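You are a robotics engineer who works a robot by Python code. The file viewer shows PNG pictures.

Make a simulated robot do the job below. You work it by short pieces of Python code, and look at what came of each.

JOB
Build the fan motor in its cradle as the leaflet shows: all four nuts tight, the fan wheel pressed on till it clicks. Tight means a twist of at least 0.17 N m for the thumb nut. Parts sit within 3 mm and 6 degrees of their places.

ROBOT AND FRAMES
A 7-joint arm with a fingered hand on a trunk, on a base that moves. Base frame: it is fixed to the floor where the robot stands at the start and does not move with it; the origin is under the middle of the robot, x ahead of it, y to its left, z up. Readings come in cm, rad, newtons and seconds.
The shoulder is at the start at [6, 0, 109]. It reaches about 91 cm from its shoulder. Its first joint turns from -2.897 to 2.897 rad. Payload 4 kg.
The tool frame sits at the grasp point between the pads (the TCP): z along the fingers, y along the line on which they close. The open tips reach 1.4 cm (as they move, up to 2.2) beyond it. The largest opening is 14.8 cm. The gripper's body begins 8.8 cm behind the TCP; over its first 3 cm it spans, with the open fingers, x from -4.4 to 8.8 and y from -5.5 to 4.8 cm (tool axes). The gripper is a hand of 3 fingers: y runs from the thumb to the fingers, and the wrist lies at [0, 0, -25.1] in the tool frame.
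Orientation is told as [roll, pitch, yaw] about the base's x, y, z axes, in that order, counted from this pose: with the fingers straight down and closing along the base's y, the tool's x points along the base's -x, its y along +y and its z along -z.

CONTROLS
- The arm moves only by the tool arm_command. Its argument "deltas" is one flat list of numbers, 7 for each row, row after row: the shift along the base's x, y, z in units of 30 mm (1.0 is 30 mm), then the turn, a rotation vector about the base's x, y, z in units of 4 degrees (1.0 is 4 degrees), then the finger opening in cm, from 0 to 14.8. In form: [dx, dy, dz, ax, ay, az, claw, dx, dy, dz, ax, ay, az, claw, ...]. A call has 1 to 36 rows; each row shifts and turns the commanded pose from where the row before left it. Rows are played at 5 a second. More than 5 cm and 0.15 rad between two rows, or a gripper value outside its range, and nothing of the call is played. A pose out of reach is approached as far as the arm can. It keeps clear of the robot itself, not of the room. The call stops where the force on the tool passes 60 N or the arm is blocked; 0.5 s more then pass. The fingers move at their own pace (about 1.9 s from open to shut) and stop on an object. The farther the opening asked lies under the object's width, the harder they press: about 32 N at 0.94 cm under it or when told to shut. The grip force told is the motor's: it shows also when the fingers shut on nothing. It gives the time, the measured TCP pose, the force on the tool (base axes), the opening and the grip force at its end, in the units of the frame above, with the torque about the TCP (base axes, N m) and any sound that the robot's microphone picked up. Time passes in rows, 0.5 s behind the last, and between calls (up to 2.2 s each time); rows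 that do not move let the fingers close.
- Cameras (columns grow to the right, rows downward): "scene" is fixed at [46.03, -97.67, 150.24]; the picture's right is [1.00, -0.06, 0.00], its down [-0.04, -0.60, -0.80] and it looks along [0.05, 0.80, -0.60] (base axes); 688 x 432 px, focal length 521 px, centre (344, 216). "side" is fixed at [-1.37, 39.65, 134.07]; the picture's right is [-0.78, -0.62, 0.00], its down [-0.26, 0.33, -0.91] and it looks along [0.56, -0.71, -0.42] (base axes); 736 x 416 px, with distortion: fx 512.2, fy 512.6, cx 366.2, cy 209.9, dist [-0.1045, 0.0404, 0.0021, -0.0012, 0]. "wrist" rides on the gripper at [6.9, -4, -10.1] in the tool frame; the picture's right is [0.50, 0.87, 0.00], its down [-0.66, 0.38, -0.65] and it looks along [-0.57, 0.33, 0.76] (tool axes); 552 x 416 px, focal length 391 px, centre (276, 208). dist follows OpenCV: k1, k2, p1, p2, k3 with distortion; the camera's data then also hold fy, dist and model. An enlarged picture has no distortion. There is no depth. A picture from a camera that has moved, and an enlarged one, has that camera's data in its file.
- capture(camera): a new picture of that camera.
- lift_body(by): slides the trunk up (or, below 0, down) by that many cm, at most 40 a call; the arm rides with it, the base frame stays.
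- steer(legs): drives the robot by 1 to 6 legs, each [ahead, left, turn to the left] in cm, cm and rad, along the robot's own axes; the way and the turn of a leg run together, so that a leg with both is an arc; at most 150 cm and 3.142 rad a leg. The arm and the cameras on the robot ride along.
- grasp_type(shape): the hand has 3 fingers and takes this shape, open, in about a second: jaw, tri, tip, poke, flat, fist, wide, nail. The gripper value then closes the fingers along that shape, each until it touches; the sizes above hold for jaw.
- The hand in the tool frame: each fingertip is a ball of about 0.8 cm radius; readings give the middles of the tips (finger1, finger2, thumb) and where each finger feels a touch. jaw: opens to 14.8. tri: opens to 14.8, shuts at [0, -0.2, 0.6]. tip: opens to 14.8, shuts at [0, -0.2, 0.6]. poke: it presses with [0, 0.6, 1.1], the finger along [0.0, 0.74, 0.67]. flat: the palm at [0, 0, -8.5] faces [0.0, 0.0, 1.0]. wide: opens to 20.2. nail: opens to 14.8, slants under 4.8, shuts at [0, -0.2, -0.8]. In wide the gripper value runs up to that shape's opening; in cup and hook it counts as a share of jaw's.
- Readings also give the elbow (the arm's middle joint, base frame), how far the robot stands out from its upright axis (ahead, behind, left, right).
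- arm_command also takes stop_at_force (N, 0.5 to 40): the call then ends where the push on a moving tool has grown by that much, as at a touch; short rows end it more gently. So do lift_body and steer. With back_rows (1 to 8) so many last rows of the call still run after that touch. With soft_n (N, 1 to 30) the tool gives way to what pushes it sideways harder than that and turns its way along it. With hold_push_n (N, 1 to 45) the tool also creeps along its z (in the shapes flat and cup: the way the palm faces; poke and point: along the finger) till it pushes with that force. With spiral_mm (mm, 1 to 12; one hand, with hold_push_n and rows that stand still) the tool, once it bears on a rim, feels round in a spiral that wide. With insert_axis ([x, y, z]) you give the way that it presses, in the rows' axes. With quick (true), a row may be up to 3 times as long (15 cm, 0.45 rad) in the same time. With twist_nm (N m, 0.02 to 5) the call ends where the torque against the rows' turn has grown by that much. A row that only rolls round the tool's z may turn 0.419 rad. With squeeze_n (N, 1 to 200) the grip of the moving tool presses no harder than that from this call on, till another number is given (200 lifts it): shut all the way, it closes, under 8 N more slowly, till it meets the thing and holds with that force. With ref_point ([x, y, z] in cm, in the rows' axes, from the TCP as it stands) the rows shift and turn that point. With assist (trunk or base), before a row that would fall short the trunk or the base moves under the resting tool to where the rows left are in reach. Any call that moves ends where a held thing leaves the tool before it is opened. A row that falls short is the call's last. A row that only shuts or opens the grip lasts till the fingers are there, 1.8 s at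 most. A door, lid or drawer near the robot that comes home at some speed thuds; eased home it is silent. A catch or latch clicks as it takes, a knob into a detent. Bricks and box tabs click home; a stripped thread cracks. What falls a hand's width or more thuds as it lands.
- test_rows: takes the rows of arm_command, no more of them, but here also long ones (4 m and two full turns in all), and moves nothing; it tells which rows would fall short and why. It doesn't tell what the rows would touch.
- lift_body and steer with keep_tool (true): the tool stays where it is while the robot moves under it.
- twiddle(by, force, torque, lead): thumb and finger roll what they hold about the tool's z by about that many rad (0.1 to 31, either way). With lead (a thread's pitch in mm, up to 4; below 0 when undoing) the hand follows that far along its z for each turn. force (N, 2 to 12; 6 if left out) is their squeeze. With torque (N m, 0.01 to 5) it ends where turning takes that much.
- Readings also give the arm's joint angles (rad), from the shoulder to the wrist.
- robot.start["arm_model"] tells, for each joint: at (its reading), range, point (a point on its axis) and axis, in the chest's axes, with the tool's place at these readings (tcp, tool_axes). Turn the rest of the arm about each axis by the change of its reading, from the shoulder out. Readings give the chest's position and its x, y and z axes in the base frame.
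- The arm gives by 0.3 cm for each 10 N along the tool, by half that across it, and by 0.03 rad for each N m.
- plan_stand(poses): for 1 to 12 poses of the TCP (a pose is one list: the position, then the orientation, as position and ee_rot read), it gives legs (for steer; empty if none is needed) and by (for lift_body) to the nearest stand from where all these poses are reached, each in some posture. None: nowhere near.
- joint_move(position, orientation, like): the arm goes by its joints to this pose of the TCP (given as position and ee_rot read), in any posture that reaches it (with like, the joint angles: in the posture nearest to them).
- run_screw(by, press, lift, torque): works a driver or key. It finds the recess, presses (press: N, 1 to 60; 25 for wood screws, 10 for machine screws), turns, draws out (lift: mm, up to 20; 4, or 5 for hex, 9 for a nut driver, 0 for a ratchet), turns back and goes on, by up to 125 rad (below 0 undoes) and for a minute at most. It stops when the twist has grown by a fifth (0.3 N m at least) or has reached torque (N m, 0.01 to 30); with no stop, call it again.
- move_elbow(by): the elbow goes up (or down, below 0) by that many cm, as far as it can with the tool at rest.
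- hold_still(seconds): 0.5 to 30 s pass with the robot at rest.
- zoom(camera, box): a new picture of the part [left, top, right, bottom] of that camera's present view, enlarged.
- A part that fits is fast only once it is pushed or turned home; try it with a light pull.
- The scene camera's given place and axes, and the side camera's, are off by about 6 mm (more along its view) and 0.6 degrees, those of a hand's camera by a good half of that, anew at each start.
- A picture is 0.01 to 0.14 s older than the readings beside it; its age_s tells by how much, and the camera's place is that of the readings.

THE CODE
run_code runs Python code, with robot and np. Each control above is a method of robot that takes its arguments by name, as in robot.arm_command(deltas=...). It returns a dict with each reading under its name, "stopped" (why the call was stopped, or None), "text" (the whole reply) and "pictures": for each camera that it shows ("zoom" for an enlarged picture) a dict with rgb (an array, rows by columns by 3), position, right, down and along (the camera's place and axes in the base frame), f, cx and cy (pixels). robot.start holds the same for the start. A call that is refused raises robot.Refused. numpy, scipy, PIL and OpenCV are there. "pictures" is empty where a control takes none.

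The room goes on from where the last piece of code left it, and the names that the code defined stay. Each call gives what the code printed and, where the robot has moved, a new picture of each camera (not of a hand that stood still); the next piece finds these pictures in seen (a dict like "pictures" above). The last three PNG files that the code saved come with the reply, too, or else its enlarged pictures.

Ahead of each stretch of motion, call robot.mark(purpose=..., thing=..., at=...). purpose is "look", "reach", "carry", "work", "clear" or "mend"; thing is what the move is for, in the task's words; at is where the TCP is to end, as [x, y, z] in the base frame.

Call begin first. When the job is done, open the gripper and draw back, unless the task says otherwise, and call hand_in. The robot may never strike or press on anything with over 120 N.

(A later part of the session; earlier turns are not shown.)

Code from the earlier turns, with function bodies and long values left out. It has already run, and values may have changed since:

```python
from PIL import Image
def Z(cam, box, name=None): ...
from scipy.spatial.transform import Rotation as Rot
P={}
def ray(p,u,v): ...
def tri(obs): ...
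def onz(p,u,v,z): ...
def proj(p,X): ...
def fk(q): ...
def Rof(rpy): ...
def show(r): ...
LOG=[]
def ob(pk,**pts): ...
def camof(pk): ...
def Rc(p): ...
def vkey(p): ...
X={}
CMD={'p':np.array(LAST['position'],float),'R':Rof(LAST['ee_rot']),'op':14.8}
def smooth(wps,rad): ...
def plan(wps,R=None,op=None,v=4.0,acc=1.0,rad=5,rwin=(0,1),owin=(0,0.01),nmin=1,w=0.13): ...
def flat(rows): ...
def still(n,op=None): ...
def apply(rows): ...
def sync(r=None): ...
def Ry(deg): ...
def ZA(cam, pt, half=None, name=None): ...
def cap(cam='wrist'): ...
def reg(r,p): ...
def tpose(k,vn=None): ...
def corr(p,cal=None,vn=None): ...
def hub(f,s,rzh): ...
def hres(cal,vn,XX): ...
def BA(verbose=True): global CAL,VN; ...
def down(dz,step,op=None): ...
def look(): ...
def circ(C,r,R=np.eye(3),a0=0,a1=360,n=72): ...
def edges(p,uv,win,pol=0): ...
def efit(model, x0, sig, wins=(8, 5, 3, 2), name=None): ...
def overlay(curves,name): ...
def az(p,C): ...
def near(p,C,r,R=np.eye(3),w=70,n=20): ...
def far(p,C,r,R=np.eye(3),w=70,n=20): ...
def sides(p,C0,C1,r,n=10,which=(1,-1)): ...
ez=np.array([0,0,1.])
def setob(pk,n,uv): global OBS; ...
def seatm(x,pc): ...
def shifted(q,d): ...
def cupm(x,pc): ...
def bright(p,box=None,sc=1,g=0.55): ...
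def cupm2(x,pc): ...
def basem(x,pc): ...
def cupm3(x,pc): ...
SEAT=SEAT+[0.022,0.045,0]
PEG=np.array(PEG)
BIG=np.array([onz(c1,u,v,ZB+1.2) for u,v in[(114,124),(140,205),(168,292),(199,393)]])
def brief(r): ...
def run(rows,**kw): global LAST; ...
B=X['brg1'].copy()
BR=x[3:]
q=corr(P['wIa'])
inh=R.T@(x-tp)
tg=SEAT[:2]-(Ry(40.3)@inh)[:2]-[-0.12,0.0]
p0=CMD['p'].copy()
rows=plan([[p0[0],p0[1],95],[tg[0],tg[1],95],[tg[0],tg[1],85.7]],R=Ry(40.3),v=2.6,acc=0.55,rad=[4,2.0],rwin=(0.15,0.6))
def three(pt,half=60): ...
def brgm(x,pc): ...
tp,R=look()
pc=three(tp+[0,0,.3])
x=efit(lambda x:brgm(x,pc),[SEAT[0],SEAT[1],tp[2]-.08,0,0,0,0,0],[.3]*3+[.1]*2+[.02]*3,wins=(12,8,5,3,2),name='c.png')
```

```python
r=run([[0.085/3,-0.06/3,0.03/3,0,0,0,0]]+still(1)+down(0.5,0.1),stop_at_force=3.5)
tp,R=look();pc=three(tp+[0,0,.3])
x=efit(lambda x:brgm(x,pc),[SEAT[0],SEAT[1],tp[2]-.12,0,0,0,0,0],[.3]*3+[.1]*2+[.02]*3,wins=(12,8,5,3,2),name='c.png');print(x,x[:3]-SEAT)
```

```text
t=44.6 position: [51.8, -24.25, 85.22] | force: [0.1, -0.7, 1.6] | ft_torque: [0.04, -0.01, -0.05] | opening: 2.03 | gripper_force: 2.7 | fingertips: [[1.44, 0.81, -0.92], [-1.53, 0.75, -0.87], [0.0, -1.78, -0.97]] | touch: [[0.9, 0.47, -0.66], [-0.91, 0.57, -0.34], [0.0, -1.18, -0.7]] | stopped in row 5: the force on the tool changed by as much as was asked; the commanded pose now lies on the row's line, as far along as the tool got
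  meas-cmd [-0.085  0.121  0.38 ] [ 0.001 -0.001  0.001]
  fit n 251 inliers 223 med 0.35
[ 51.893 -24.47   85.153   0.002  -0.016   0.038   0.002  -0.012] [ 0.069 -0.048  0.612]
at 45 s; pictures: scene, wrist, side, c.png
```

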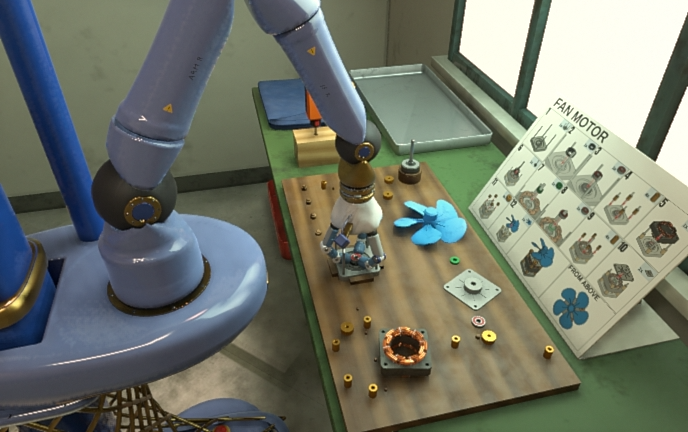

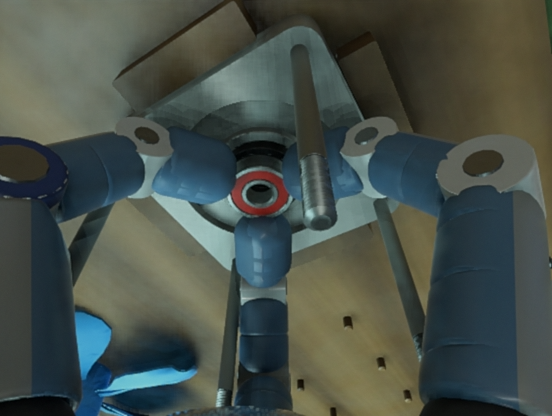

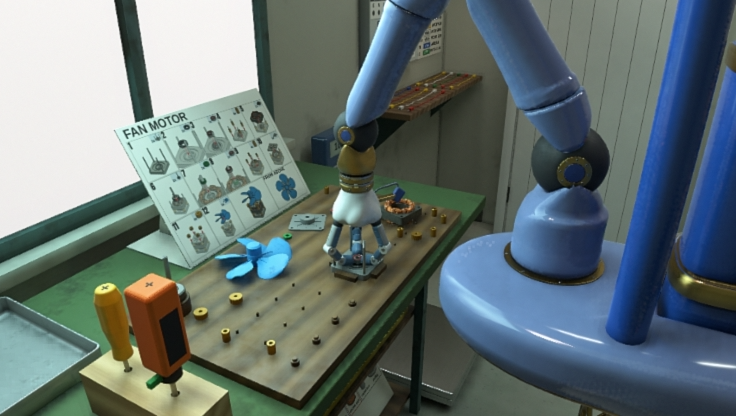

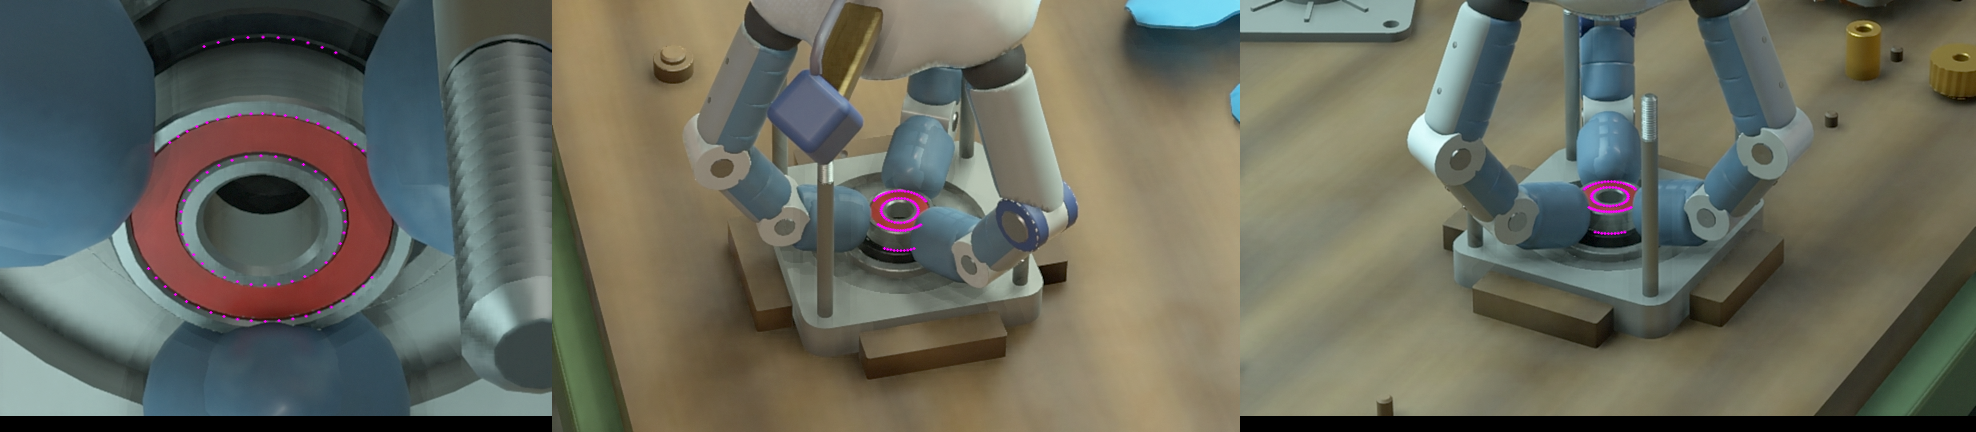

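```python
print('base',efit(lambda x:basem(x,pc[1:]),SEAT,[.1,.1,.005],wins=(3,2))-SEAT)
pw=ZA('wrist',tp+[-.3,-.9,0],50)
Image.fromarray(bright(pw,None,1.6,0.5)).save('a.png')
Image.fromarray(np.hstack([bright(pc[1],[280,170,410,300],5),bright(pc[2],[300,160,430,290],5)])).save('b.png')
```

```text
fit n 202 inliers 174 med 0.31
base [ 0.014 -0.002 -0.001]
at 45 s; pictures: a.png, b.png
```

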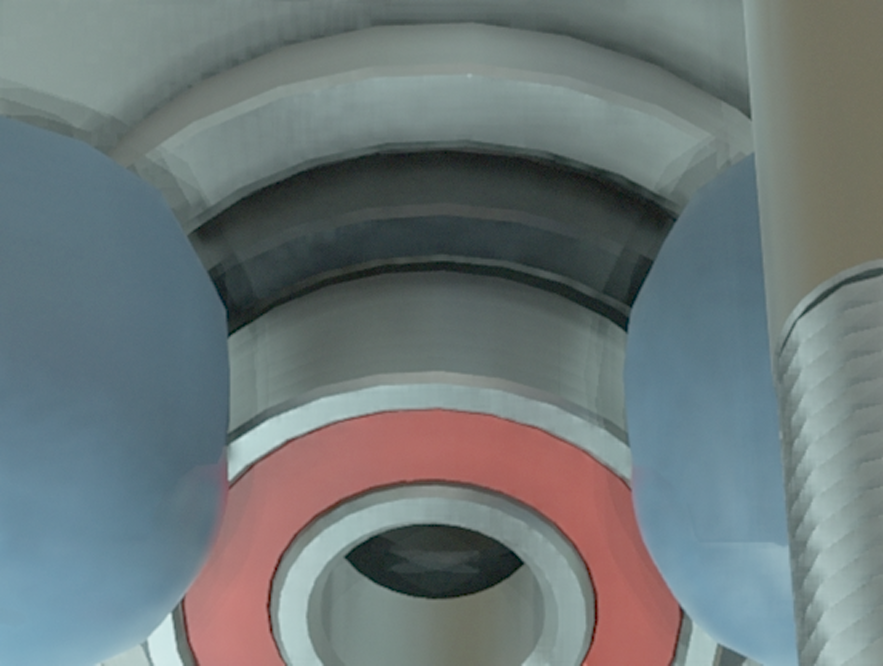

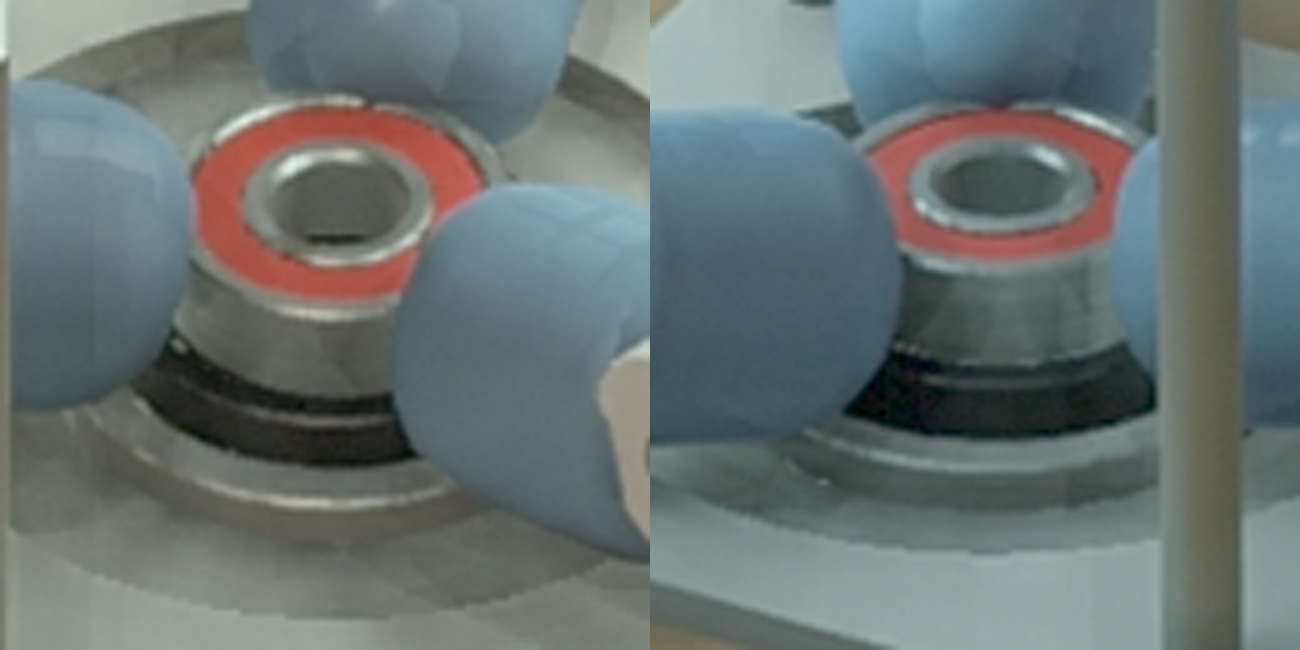

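```python
robot.mark(purpose='clear',thing='lower bearing',at=[51.8,-24.3,86])
r=run([[0,0,0,0,0,0,2.9]]+plan([CMD['p']+[0,0,0.9]],op=2.9,v=.5,acc=.5))
tp,R=look();pc=three(SEAT+[0,0,.6])
x=efit(lambda x:[c for c in brgm(x,pc) if len(c[1])>10],[SEAT[0],SEAT[1],SEAT[2]+.2,0,0,0,0,0],[.3]*3+[.1]*2+[.02]*3,wins=(12,8,5,3,2),name='c.png');print(x,x[:3]-SEAT)
```

```text
t=46.3 position: [51.87, -24.41, 86.16] | force: [-0.2, -0.4, -0.1] | ft_torque: [0.02, 0.04, -0.01] | opening: 2.83 | gripper_force: 0.0 | fingertips: [[1.95, 1.08, -0.79], [-1.95, 1.14, -0.77], [-0.03, -2.21, -0.8]]
  meas-cmd [-0.015 -0.039  0.04 ] [-0.001 -0.002  0.001]
  fit n 223 inliers 208 med 0.29
[ 51.857 -24.455  84.802   0.009  -0.012   0.008   0.081  -0.006] [ 0.033 -0.033  0.26 ]
at 46 s; pictures: scene, wrist, side, c.png
```

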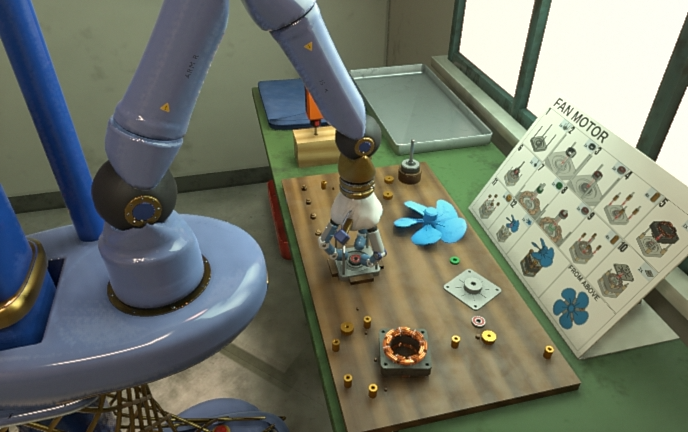

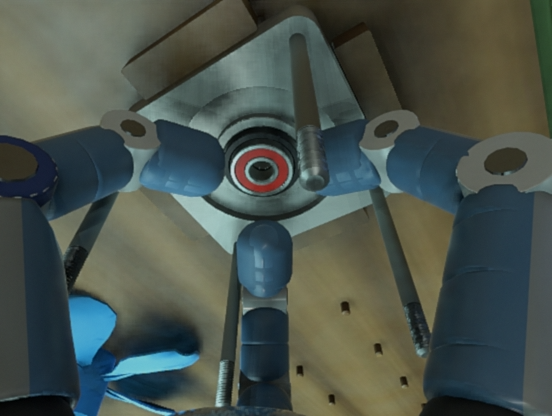

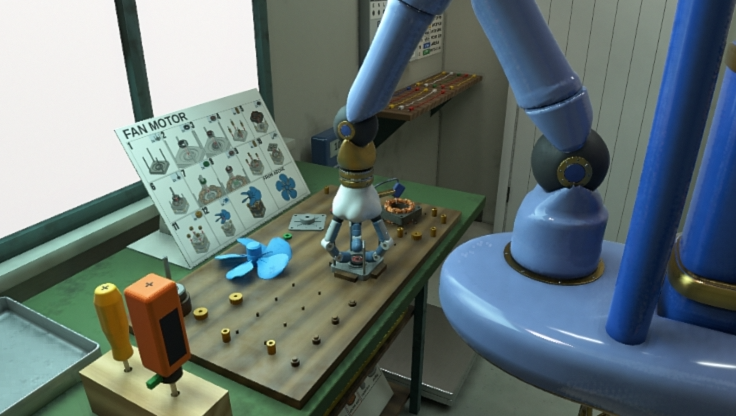

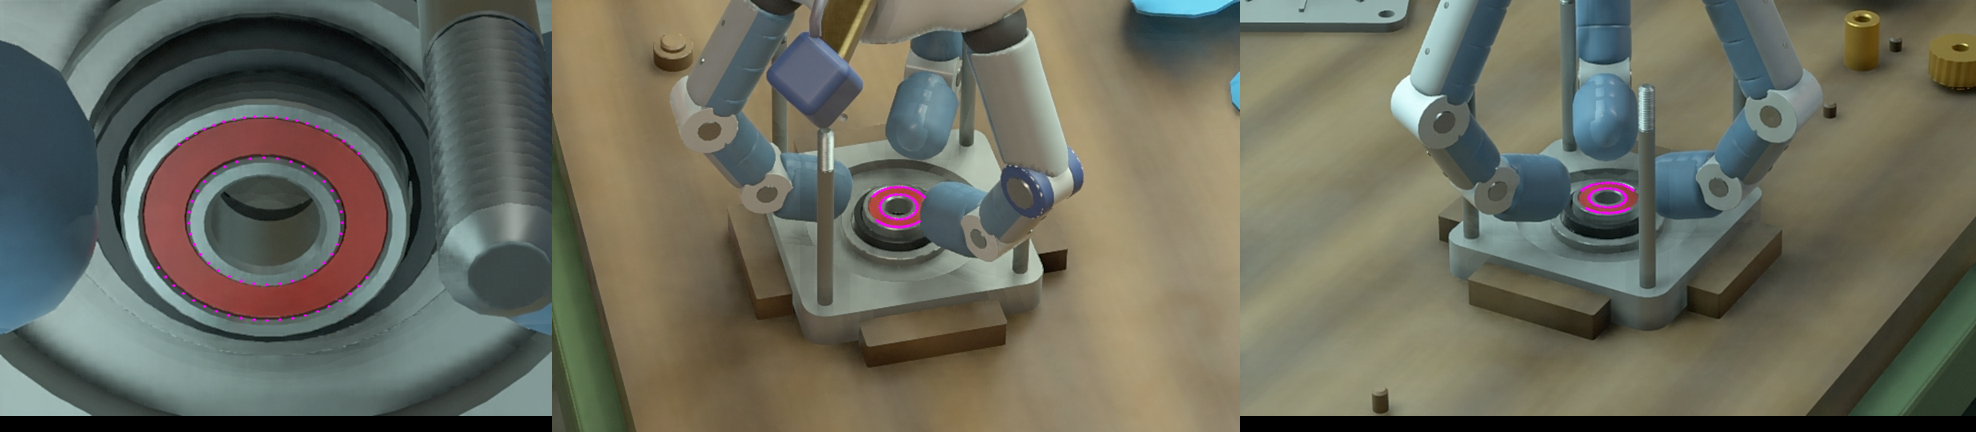

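```python
robot.mark(purpose='clear',thing='lower bearing',at=[51.3,-29,96])
p0=CMD['p'].copy()
r=run(plan([[p0[0],p0[1],95.5],[51.3,-29,96]],v=3,acc=.9,rad=2.0))
S=X['sp5'].copy()
robot.mark(purpose='reach',thing='spacer',at=[S[0],S[1],85.65])
r=robot.grasp_type(shape='tip');CMD['op']=14.8
r=run(plan([[S[0],S[1],95],[S[0],S[1],88]],op=2.4,v=3.2,acc=.8,rad=5))
tp,R=look();print(tp,S)
P['wJa']=ZA('wrist',S,130,'a.png');P['hJs']=ZA('scene',tp+[0,0,3],80,'b.png');P['hJd']=ZA('side',tp+[0,0,3],70,'c.png')
```

```text
t=48.2 position: [51.26, -29.11, 96.14] | force: [0.0, -0.6, 0.3] | ft_torque: [-0.01, -0.05, 0.01] | opening: 2.83 | gripper_force: 0.0 | fingertips: [[1.95, 1.08, -0.79], [-1.95, 1.14, -0.77], [-0.03, -2.21, -0.8]]
  meas-cmd [-0.04 -0.11  0.14] [ 0.001 -0.002  0.001]
t=52.3 position: [48.71, -50.71, 88.02] | force: [0.0, -0.4, 0.1] | ft_torque: [-0.03, 0.01, 0.01] | opening: 2.31 | gripper_force: 0.1 | fingertips: [[1.68, 1.05, 0.67], [-1.76, 0.99, 0.62], [0.04, -2.02, 0.54]]
  meas-cmd [-0.022 -0.001  0.02 ] [ 0.001 -0.001  0.001]
[ 48.672 -50.713  88.02 ] [ 48.732 -50.709  85.542]
at 52 s; pictures: scene, wrist, side, a.png, b.png, c.png
```

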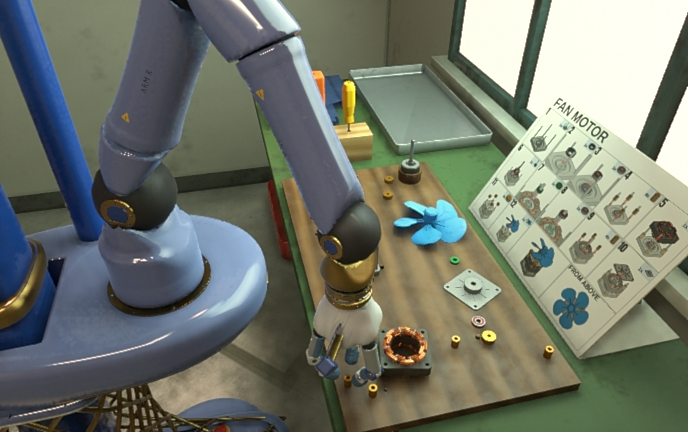

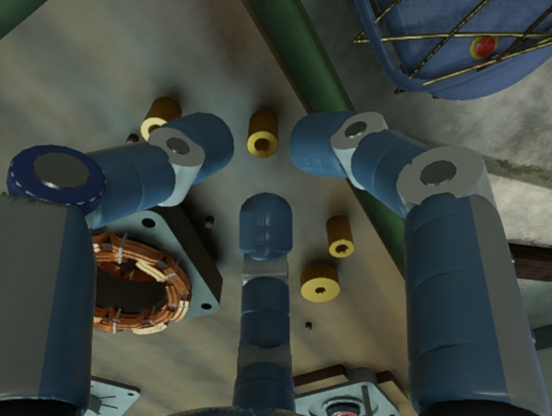

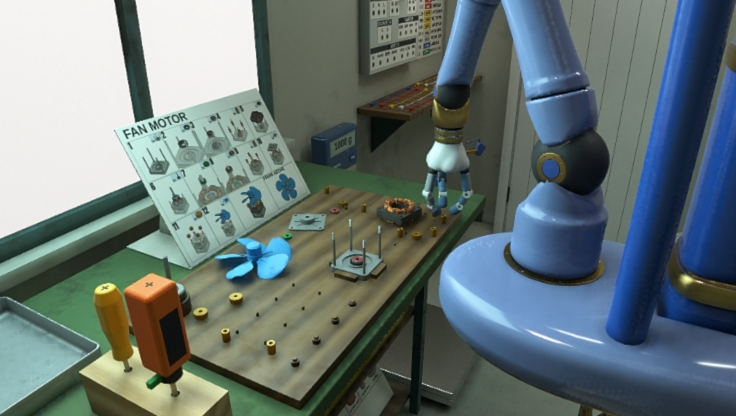

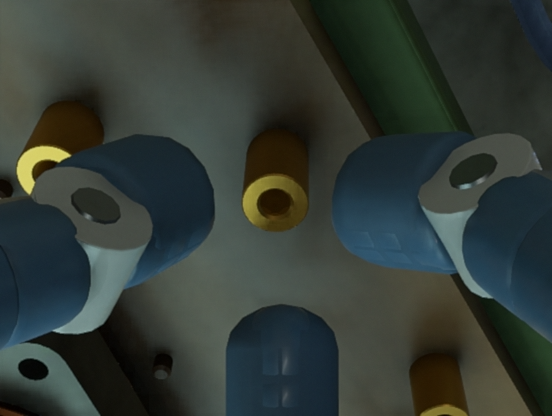

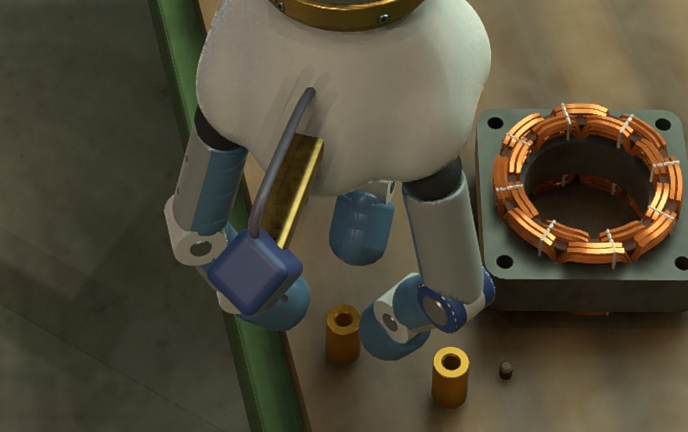

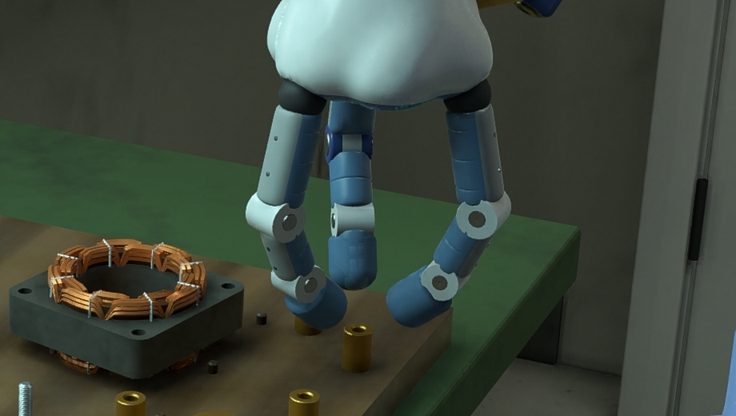

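```python
def studs():
    # stud tips from the fixed cameras, as the base lies now
    return {k:X['t'+k]+np.array([0.033,0.045,0]) for k in 'ABCD'}
ST=studs();print(ST,np.mean(list(ST.values()),0),SEAT)
r=run(plan([[S[0]+.04,S[1],85.6]],v=1,acc=.6)+still(3,0.0),squeeze_n=5)
tp,R=look();pw=corr(ZA('wrist',tp,60,'a.png'))
def spm(x,pc,L=1.8,ro=.6,bottom=True):
    # x: bottom centre, tilt, wrist shift
    Rr=Rot.from_rotvec([x[3],x[4],0]).as_matrix();C=np.array(x[:3]);n=Rr[:,2];o=[]
    for i,q in enumerate(pc):
        if i==0: q=shifted(q,x[5:8])
        o+=[near(q,C+L*n,ro-.02,Rr,50,14),far(q,C+L*n,ro-.02,Rr,60,14),(q,circ(C+L*n,.28,Rr,n=20))]
        if bottom: o+=[near(q,C+.02*n,ro,Rr,60,14)]+sides(q,C+.08*n,C+.5*n,ro,6)
    return o
```

```text
{'A': array([ 48.225, -21.91 ,  91.727]), 'B': array([ 54.336, -20.797,  91.726]), 'C': array([ 55.437, -26.881,  91.726]), 'D': array([ 49.342, -28.018,  91.724])} [ 51.835 -24.401  91.726] [ 51.824 -24.422  84.541]
t=55.0 position: [48.63, -50.69, 85.6] | force: [0.5, 0.2, -0.6] | mean force: [-0.41, -0.2, 0.07] | ft_torque: [-0.01, 0.0, 0.0] | opening: 0.91 | gripper_force: 3.8 | fingertips: [[1.02, 0.66, 0.64], [-1.04, 0.59, 0.55], [-0.03, -1.19, 0.56]] | touch: [[0.5, 0.27, 0.68], [-0.4, 0.31, 0.58], [0.12, -0.64, 0.61]]
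  meas-cmd [-0.142  0.019  0.   ] [-0.001 -0.002  0.001]
at 55 s; pictures: scene, wrist, side, a.png
```

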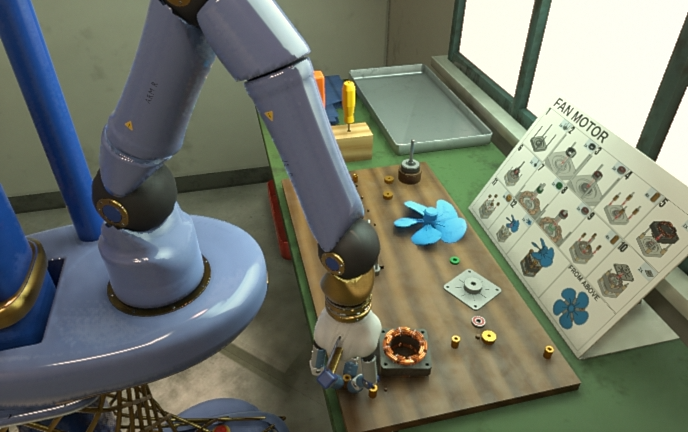

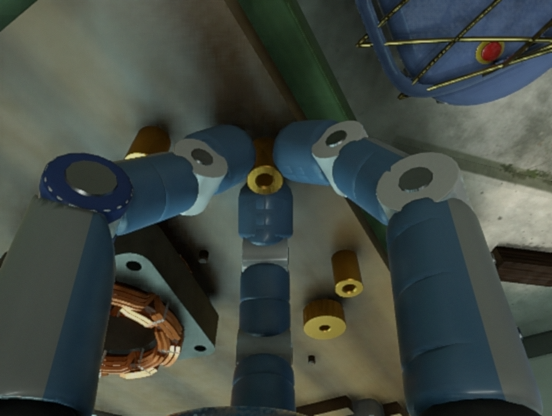

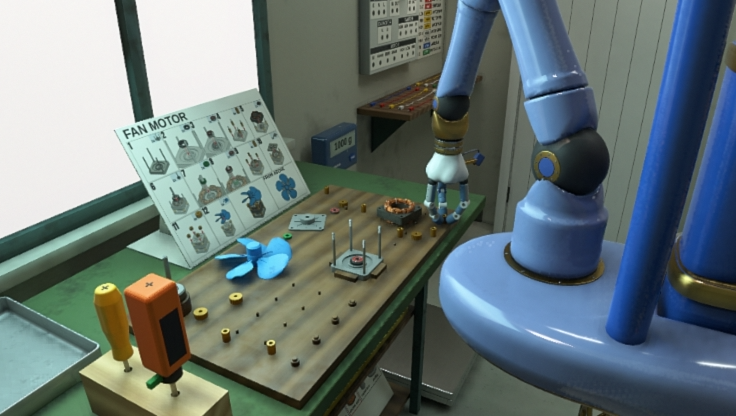

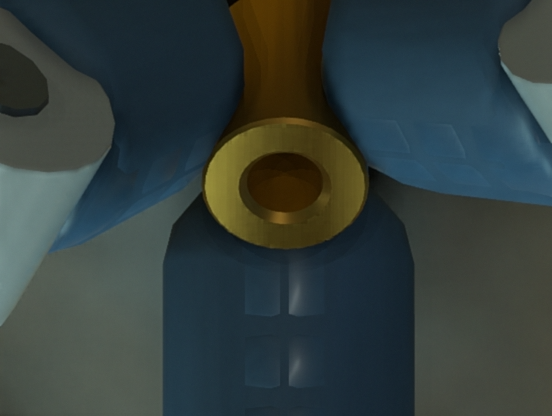

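```python
def studm(x,pc,z0=0.25,z1=2.5):
    o=[]
    for q in pc: o+=sides(q,np.array(x[:3])-z0*ez,np.array(x[:3])-z1*ez,.225,12)
    return o
def hover_spacer(k,name='c.png',dz=1.84):
    tp,R=look();pc=three(tp-[0,0,1.2],60)
    xs=efit(lambda x:studm(x,pc[1:],1.3,3.0),ST[k],[.1,.1,.001],wins=(3,2))
    x=efit(lambda x:spm(x,pc),list(tp-[0,0,dz])+[0,0,0,0,0],[.3]*3+[.1]*2+[.04]*3,wins=(12,8,5,3,2))
    overlay(spm(x,pc)+studm(xs,pc[1:]),name)
    print('stud',xs,xs-ST[k],'spacer',x,'off',x[:3]-xs);return x,xs
T=ST['B']
robot.mark(purpose='carry',thing='spacer',at=[T[0],T[1],86.9])
p0=CMD['p'].copy();tg=T[:2]+[0.06,0]
r=run(plan([[p0[0],p0[1],96],[tg[0],tg[1],96.3],[tg[0],tg[1],94.0]],v=3.5,acc=.7,rad=[7,2]))
x,xs=hover_spacer('B')
```

```text
t=58.7 position: [54.43, -20.72, 94.0] | force: [-0.4, 0.7, -0.3] | ft_torque: [0.0, 0.0, -0.02] | opening: 0.89 | gripper_force: 5.2 | fingertips: [[1.13, 0.6, 0.56], [-0.98, 0.55, 0.59], [-0.04, -1.18, 0.62]] | touch: [[0.52, 0.28, 0.51], [-0.36, 0.19, 0.65], [0.09, -0.53, 0.65]]
  meas-cmd [0.034 0.077 0.   ] [-0.001 -0.002  0.001]
  fit n 48 inliers 48 med 0.17
  fit n 158 inliers 129 med 0.47
stud [ 54.32  -20.811  91.726] [-0.016 -0.014  0.   ] spacer [ 54.327 -20.864  92.256  -0.029   0.028   0.014   0.072   0.015] off [ 0.006 -0.054  0.53 ]
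at 59 s; pictures: scene, wrist, side, c.png
```

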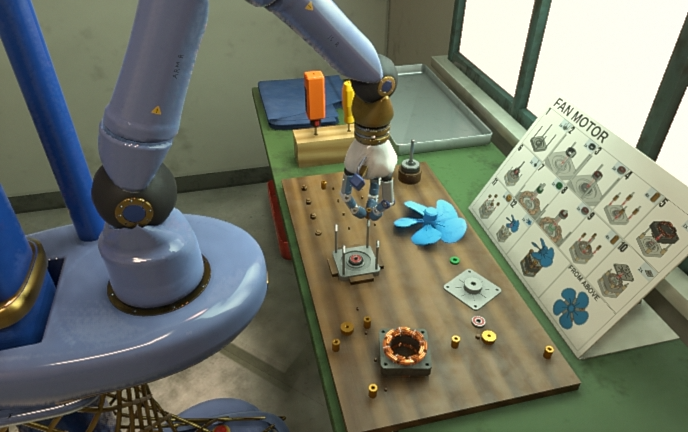

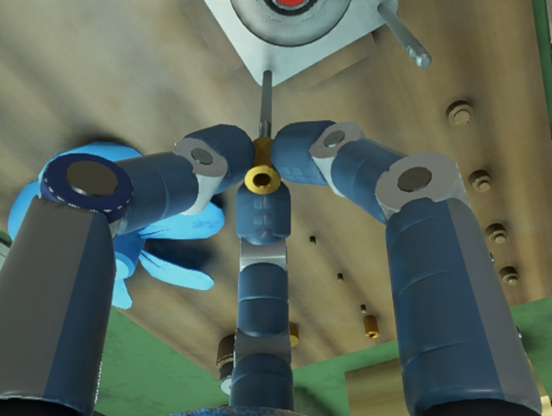

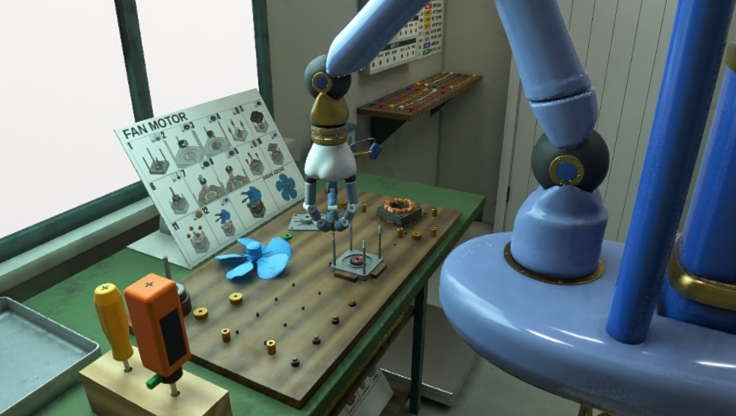

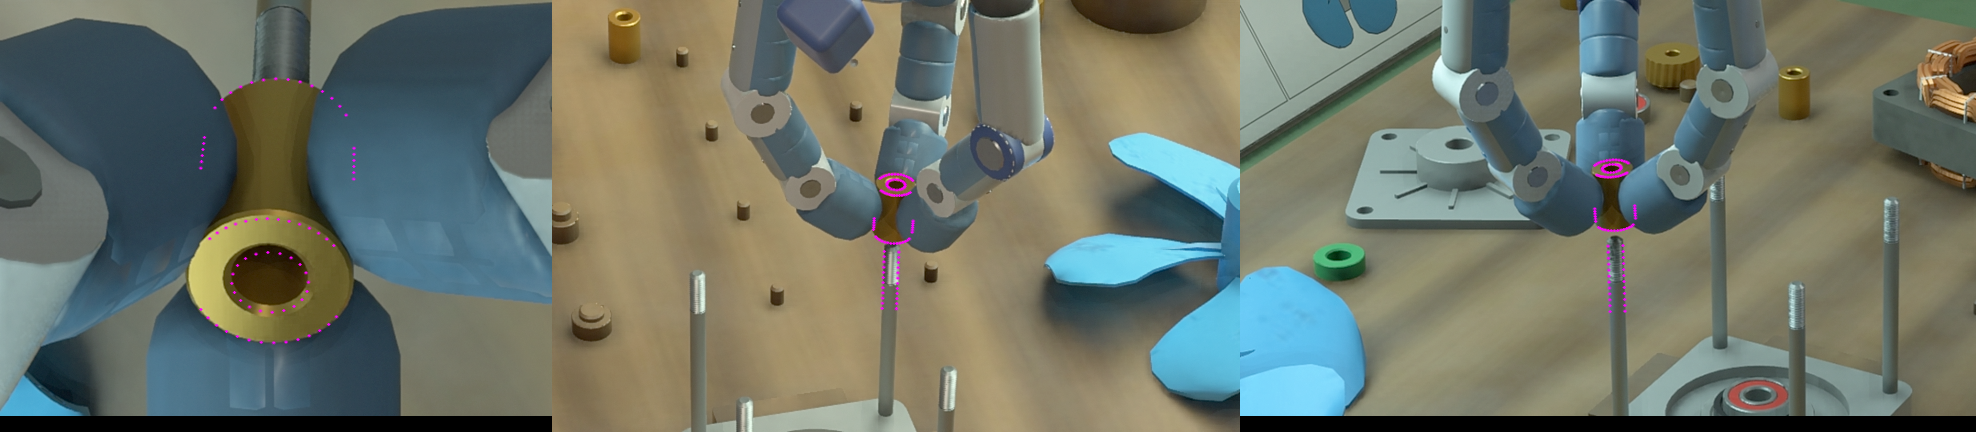

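```python
def spm(x,pc,L=1.8,ro=.6):
    Rr=Rot.from_rotvec([x[3],x[4],0]).as_matrix();C=np.array(x[:3]);n=Rr[:,2];o=[]
    for i,q in enumerate(pc):
        if i==0: q=shifted(q,x[5:8])
        o+=[near(q,C+L*n,.555,Rr,50,14),far(q,C+L*n,.57,Rr,60,14),(q,circ(C+L*n,.31,Rr,n=20)),near(q,C+.04*n,ro,Rr,40 if i==0 else 55,14)]
    return o
def thread(dx,dy,total,slow=1.2,f=4):
    return run([[dx/3,dy/3,-0.1/3,0,0,0,CMD['op']]]+down(slow-0.1,0.2)+down(total-slow-0.4,0.48)+down(0.4,0.2),stop_at_force=f)
r=thread(-0.01,0.035,x[2]-84.94-0.1)
tp,R=look();pc=three(tp-[0,0,1.2],70)
Image.fromarray(np.hstack([pc[1]['rgb'][:416],pc[2]['rgb']])).save('c.png')
```

```text
t=63.2 position: [54.32, -20.76, 86.7] | force: [1.1, 0.8, 0.3] | ft_torque: [-0.01, -0.05, -0.01] | opening: 0.79 | gripper_force: 3.9 | fingertips: [[1.13, 0.6, 0.65], [-0.98, 0.55, 0.59], [-0.04, -1.18, 0.62]] | touch: [[0.5, 0.18, 0.6], [-0.46, 0.25, 0.58], [0.12, -0.64, 0.61]]
  meas-cmd [-0.066  0.002 -0.084] [-0.001 -0.002  0.001]
at 63 s; pictures: scene, wrist, side, c.png
```

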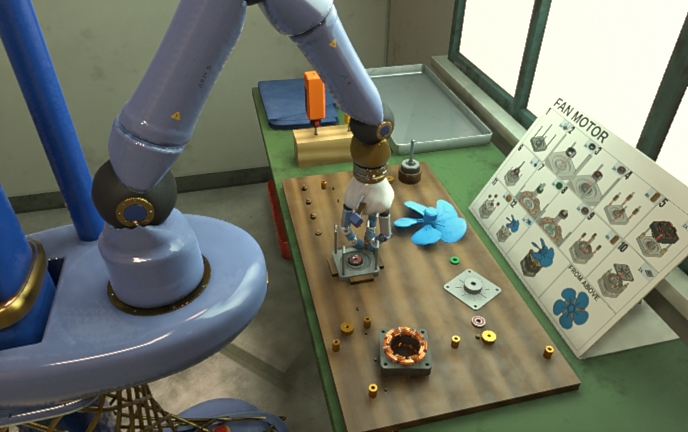

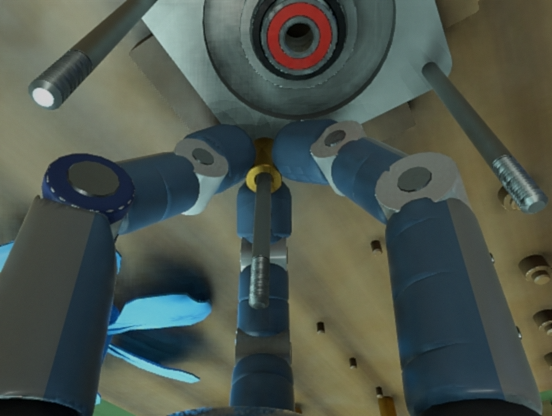

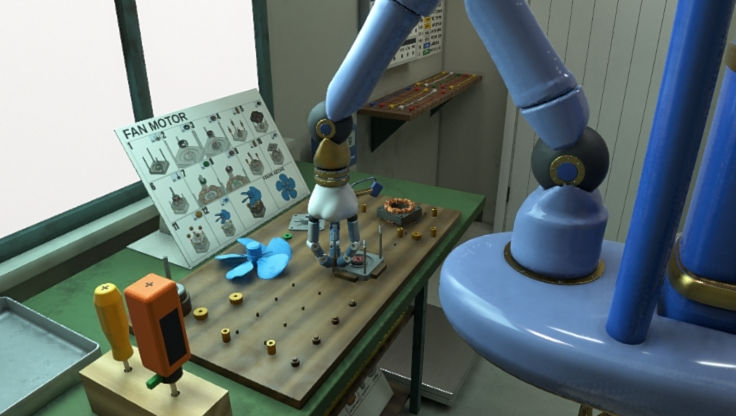

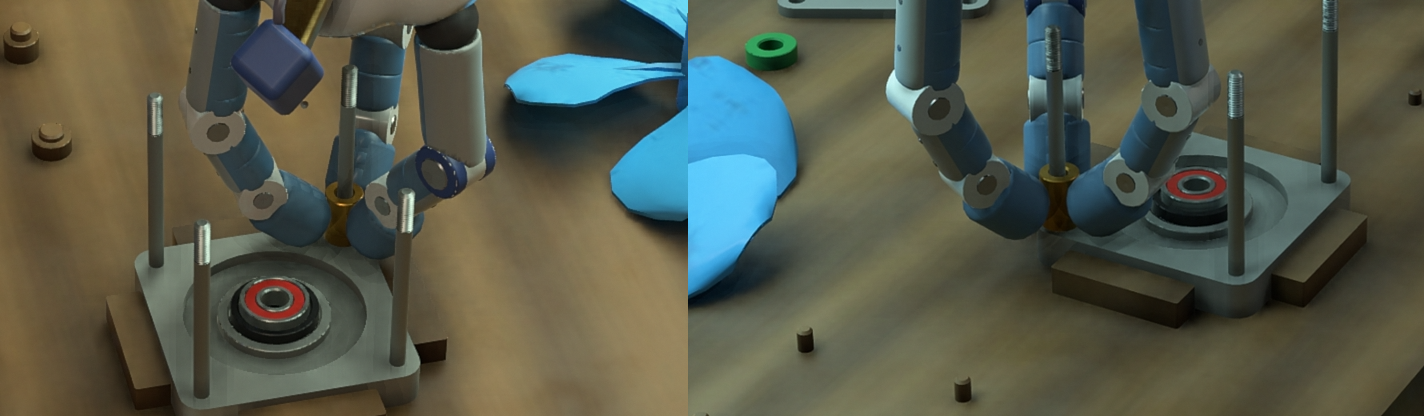

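```python
def chain(o,shape='tip'):
    t=0.8+o/2
    if shape=='tip': pts=[(t,.6),(t+1.45,-1.0),(4.8+.4*(t-2),-4.2),(3.6,-9)]
    elif shape=='nail': pts=[(t,-.85),(t+2.1,-1.55),(6.4+.6*(t-2.7),-4.5),(3.6,-9)]
    else: pts=[(t,.6),(t+.1,-1.5),(max(4.3,t+.3),-4.5),(3.6,-9)]
    pts=np.array(pts);return np.concatenate([np.linspace(pts[i],pts[i+1],6) for i in range(3)])
OBJ={k:(X[k][0],X[k][1],.6,85.56) for k in X if k.startswith('sp')};OBJ.update({k:(X[k][0],X[k][1],1.08,85.08) for k in X if k.startswith('nut')})
OBJ.pop('sp5');OBJ['brg2']=(*X['brg2'][:2],1.1,84.46);OBJ['green']=(*X['green'][:2],.9,84.36);OBJ['holder']=(66.7,5.24,2.8,88);OBJ['shaft']=(66.7,5.24,.4,94.1);OBJ['fan']=(67.96,-13.36,7.6,87.2)
for i,p in enumerate(PEG): OBJ['peg%d'%i]=(p[0],p[1],.22 if i<12 else .42,p[2])
for i,p in enumerate(BIG): OBJ['big%d'%i]=(p[0],p[1],.65,p[2])
sc=np.array([X['st%d'%i] for i in(1,2,3,4)]);STC=sc.mean(0)
for i in range(4):
    for f in np.linspace(0,1,8,endpoint=False): p=sc[i]*(1-f)+sc[(i+1)%4]*f;OBJ['stator%d%.2f'%(i,f)]=(p[0],p[1],.72,86.47)
OBJ['statorw']=(STC[0],STC[1],3.3,87.7)
lc=np.array([X['lh%d'%i] for i in(1,2,3,4)])
for i in range(4):
    for f in np.linspace(0,1,8,endpoint=False): p=lc[i]*(1-f)+lc[(i+1)%4]*f;OBJ['lid%d%.2f'%(i,f)]=(p[0],p[1],.72,84.17)
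for k in 'ABCD': OBJ['stud'+k]=(ST[k][0],ST[k][1],.23,91.73)
def clearance(tcp,yaw,o,skip=(),shape='tip'):
    ch=chain(o,shape);best=(9,'');rad=np.r_[[.85]*2,[1.0]*16]
    for a in np.radians(yaw+np.array([30,150,270])):
        pts=np.stack([tcp[0]+ch[:,0]*np.cos(a),tcp[1]+ch[:,0]*np.sin(a),tcp[2]-ch[:,1]],1)
        for k,(x,y,r_,zt) in OBJ.items():
            if k.startswith(tuple(skip)) if skip else False: continue
            d=np.hypot(np.maximum(np.hypot(pts[:,0]-x,pts[:,1]-y)-r_,0),np.maximum(pts[:,2]-zt,0))-rad
            if d.min()<best[0]: best=(round(float(d.min()),2),k)
    return best
for n in('sp4','sp6','sp3'):
    print(n,[(y,clearance([*X[n][:2],85.6],y,2.3,(n,))) for y in range(-20,101,10)])
```

```text
sp4 [(-20, (1.0, 'nut3')), (-10, (0.58, 'nut3')), (0, (0.2, 'nut3')), (10, (-0.11, 'nut3')), (20, (-0.3, 'nut3')), (30, (-0.35, 'nut3')), (40, (-0.29, 'nut3')), (50, (-0.09, 'nut3')), (60, (0.22, 'nut3')), (70, (0.61, 'nut3')), (80, (1.03, 'nut3')), (90, (1.42, 'nut3')), (100, (1.0, 'nut3'))]
sp6 [(-20, (0.0, 'peg10')), (-10, (-0.01, 'peg10')), (0, (-0.19, 'stator20.88')), (10, (-0.61, 'stator20.88')), (20, (-0.87, 'stator30.00')), (30, (-0.88, 'stator30.00')), (40, (-0.69, 'stator30.00')), (50, (-0.13, 'stator30.00')), (60, (0.45, 'stator30.00')), (70, (0.57, 'peg10')), (80, (0.32, 'peg10')), (90, (0.11, 'peg10')), (100, (0.0, 'peg10'))]
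sp3 [(-20, (0.01, 'peg8')), (-10, (-0.0, 'peg8')), (0, (0.04, 'peg8')), (10, (-0.1, 'stator00.00')), (20, (-0.59, 'stator00.00')), (30, (-0.82, 'stator00.00')), (40, (-0.66, 'stator00.00')), (50, (-0.5, 'nut3')), (60, (-0.42, 'nut3')), (70, (-0.26, 'nut3')), (80, (0.05, 'nut3')), (90, (0.09, 'peg8')), (100, (0.01, 'peg8'))]
at 63 s; pictures: none, as the robot has not moved
```

```python
for r_ in LOG[-5:]: print(r_['position'],r_['joint angles'],r_["joints allow a turn about the tool's z of"])
p0=CMD['p'].copy()
for n,y in(('sp4',70),('sp4',-12),('sp6',64),('sp6',-56)):
    S=X[n];rows=plan([[p0[0],p0[1],96],[S[0],S[1],95],[S[0],S[1],85.6]],R=Ry(y),op=2.3,v=3.5,acc=.8,rad=[2.5,6],rwin=(.25,.8))
    print(n,y,len(rows),robot.test_rows(deltas=flat(rows))['text'])
```

```text
[51.26, -29.11, 96.14] [-0.206, 0.117, -0.208, 2.265, 0.037, 0.761, -2.115] [5.236, -0.873]
[48.71, -50.71, 88.02] [0.38, 0.344, -0.319, 2.313, 0.216, 0.511, -2.96] [6.283, -1.222]
[48.63, -50.69, 85.6] [0.529, 0.401, -0.155, 2.32, 0.145, 0.429, -2.892] [6.283, -1.222]
[54.43, -20.72, 94.0] [-0.044, 0.295, 0.19, 2.1, -0.082, 0.754, -1.801] [5.934, -2.094]
[54.32, -20.76, 86.7] [-0.068, 0.457, 0.162, 2.152, -0.141, 0.541, -1.754] [5.934, -2.094]
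sp4 70 16 every row is in reach
fingertips at the last pose, as now bent (base frame): [[46.1, -44.8, 85.0], [47.0, -42.9, 84.9], [48.2, -44.4, 84.9]]
sp4 -12 17 every row is in reach
fingertips at the last pose, as now bent (base frame): [[46.2, -43.2, 85.0], [48.2, -43.7, 84.9], [46.9, -45.2, 84.9]]
sp6 64 18 every row is in reach
fingertips at the last pose, as now bent (base frame): [[51.1, -53.3, 85.0], [52.1, -51.5, 84.9], [53.2, -53.1, 84.9]]
sp6 -56 28 every row is in reach
fingertips at the last pose, as now bent (base frame): [[52.0, -51.3, 85.0], [53.1, -53.1, 85.0], [51.2, -53.2, 85.0]]
at 63 s; pictures: scene, wrist, side
```

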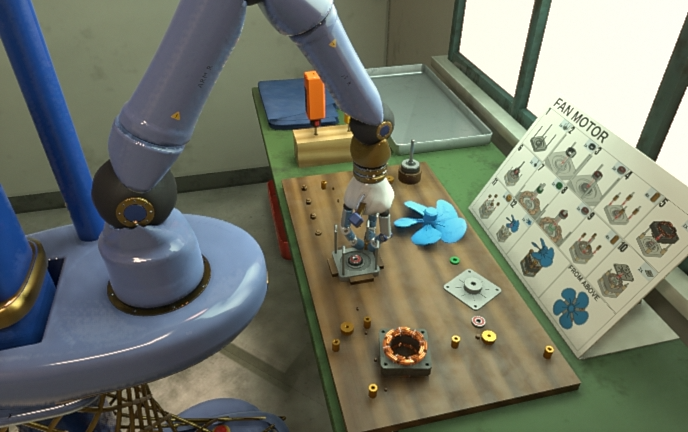

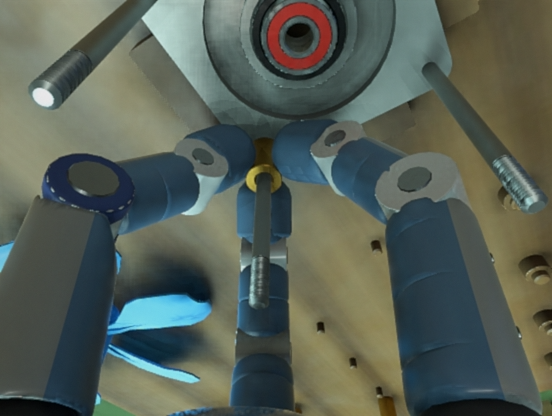

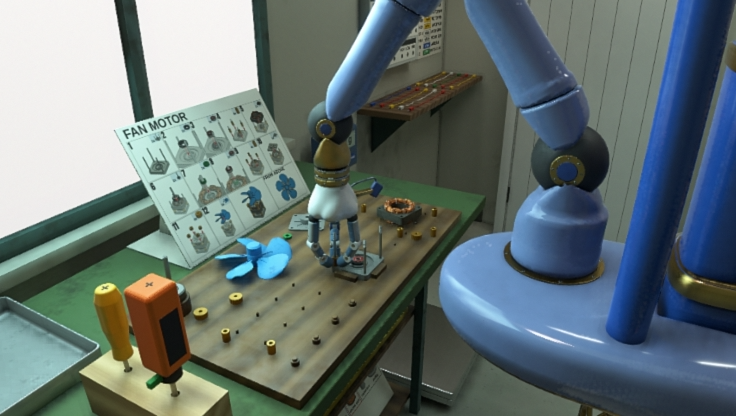

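```python
def release_and_pick(n,yaw,zup=95.0,op=2.3,z=85.6,thing='spacer',sq=5,rel=None,via=None,off=(0.06,0)):
    p0=CMD['p'].copy();S=X[n]
    robot.mark(purpose='clear',thing=thing,at=[p0[0],p0[1],zup])
    r=run([[0,0,0,0,0,0,rel or op]]);
    robot.mark(purpose='reach',thing=thing,at=[S[0],S[1],z])
    t=S[:2]+off
    rows=plan([[p0[0],p0[1],zup+1]]+(via or [])+[[t[0],t[1],zup],[t[0],t[1],z]],R=Ry(yaw),op=op,v=3.5,acc=.75,rad=[2.2]+[6]*len(via or [])+[5],rwin=(.25,.8))
    r=run(rows);tp,R=look();print('tool-part',tp[:2]-S[:2]);return tp
def pinch(n,sq=5):
    r=run(still(3,0.0),squeeze_n=sq);OBJ.pop(n,None);return r
def carry(T,z,zup=96,yaw=40,thing='spacer',off=(0.04,0.0),zend=None,rwin=(.2,.8),via=None):
    robot.mark(purpose='carry',thing=thing,at=[T[0],T[1],zend or z])
    p0=CMD['p'].copy();tg=np.array(T[:2])+off
    return run(plan([[p0[0],p0[1],zup]]+(via or [])+[[tg[0],tg[1],zup+.3],[tg[0],tg[1],z]],R=Ry(yaw),v=3.5,acc=.7,rad=[5]+[6]*len(via or [])+[2],rwin=rwin))
tp=release_and_pick('sp4',-15)
if np.linalg.norm(tp[:2]-X['sp4'][:2])<0.25:
    r=pinch('sp4')
    if 0.6<r['opening']<1.3:
        carry(ST['A'],94.0,zend=86.8);x,xs=hover_spacer('A')
```

```text
t=64.4 position: [54.29, -20.78, 86.69] | force: [0.0, -0.2, -0.1] | mean force: [0.41, 0.13, 0.13] | ft_torque: [0.01, 0.01, -0.02] | opening: 2.24 | gripper_force: 0.0 | fingertips: [[1.63, 1.05, 0.58], [-1.69, 1.0, 0.57], [-0.06, -1.96, 0.62]]
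  meas-cmd [-0.096 -0.018 -0.094] [-0.001 -0.002  0.001]
t=68.4 position: [47.13, -43.97, 85.52] | force: [-0.1, 0.9, -0.2] | ft_torque: [-0.01, -0.02, 0.02] | opening: 2.26 | gripper_force: 0.0 | fingertips: [[1.63, 1.05, 0.58], [-1.69, 1.0, 0.57], [-0.06, -1.96, 0.62]]
  meas-cmd [-0.168  0.008 -0.08 ] [0.003 0.001 0.003]
tool-part [-0.111  0.029]
t=70.0 position: [47.14, -43.96, 85.53] | force: [0.0, -0.2, -0.3] | mean force: [0.04, 0.08, 0.14] | ft_torque: [0.0, -0.01, 0.01] | opening: 0.77 | gripper_force: 3.9 | fingertips: [[0.99, 0.63, 0.59], [-1.23, 0.73, 0.67], [-0.04, -1.1, 0.6]] | touch: [[0.42, 0.36, 0.59], [-0.76, 0.37, 0.65], [-0.12, -0.57, 0.58]]
  meas-cmd [-0.158  0.018 -0.07 ] [0.003 0.001 0.003]
t=73.9 position: [48.14, -21.94, 93.85] | force: [0.6, 0.2, -0.3] | ft_torque: [0.01, -0.04, -0.01] | opening: 0.94 | gripper_force: 3.2 | fingertips: [[1.03, 0.66, 0.54], [-1.24, 0.7, 0.51], [0.03, -1.08, 0.5]] | touch: [[0.39, 0.36, 0.62], [-0.73, 0.33, 0.44], [-0.09, -0.52, 0.5]]
  meas-cmd [-0.125 -0.03  -0.15 ] [-0.002  0.004 -0.004]
  fit n 28 inliers 27 med 0.28
  fit n 134 inliers 97 med 0.6
stud [ 48.144 -21.949  91.727] [-0.081 -0.039  0.   ] spacer [ 48.356 -21.701  92.288   0.026  -0.035   0.033  -0.082   0.581] off [0.212 0.248 0.56 ]
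at 74 s; pictures: scene, wrist, side, c.png
```

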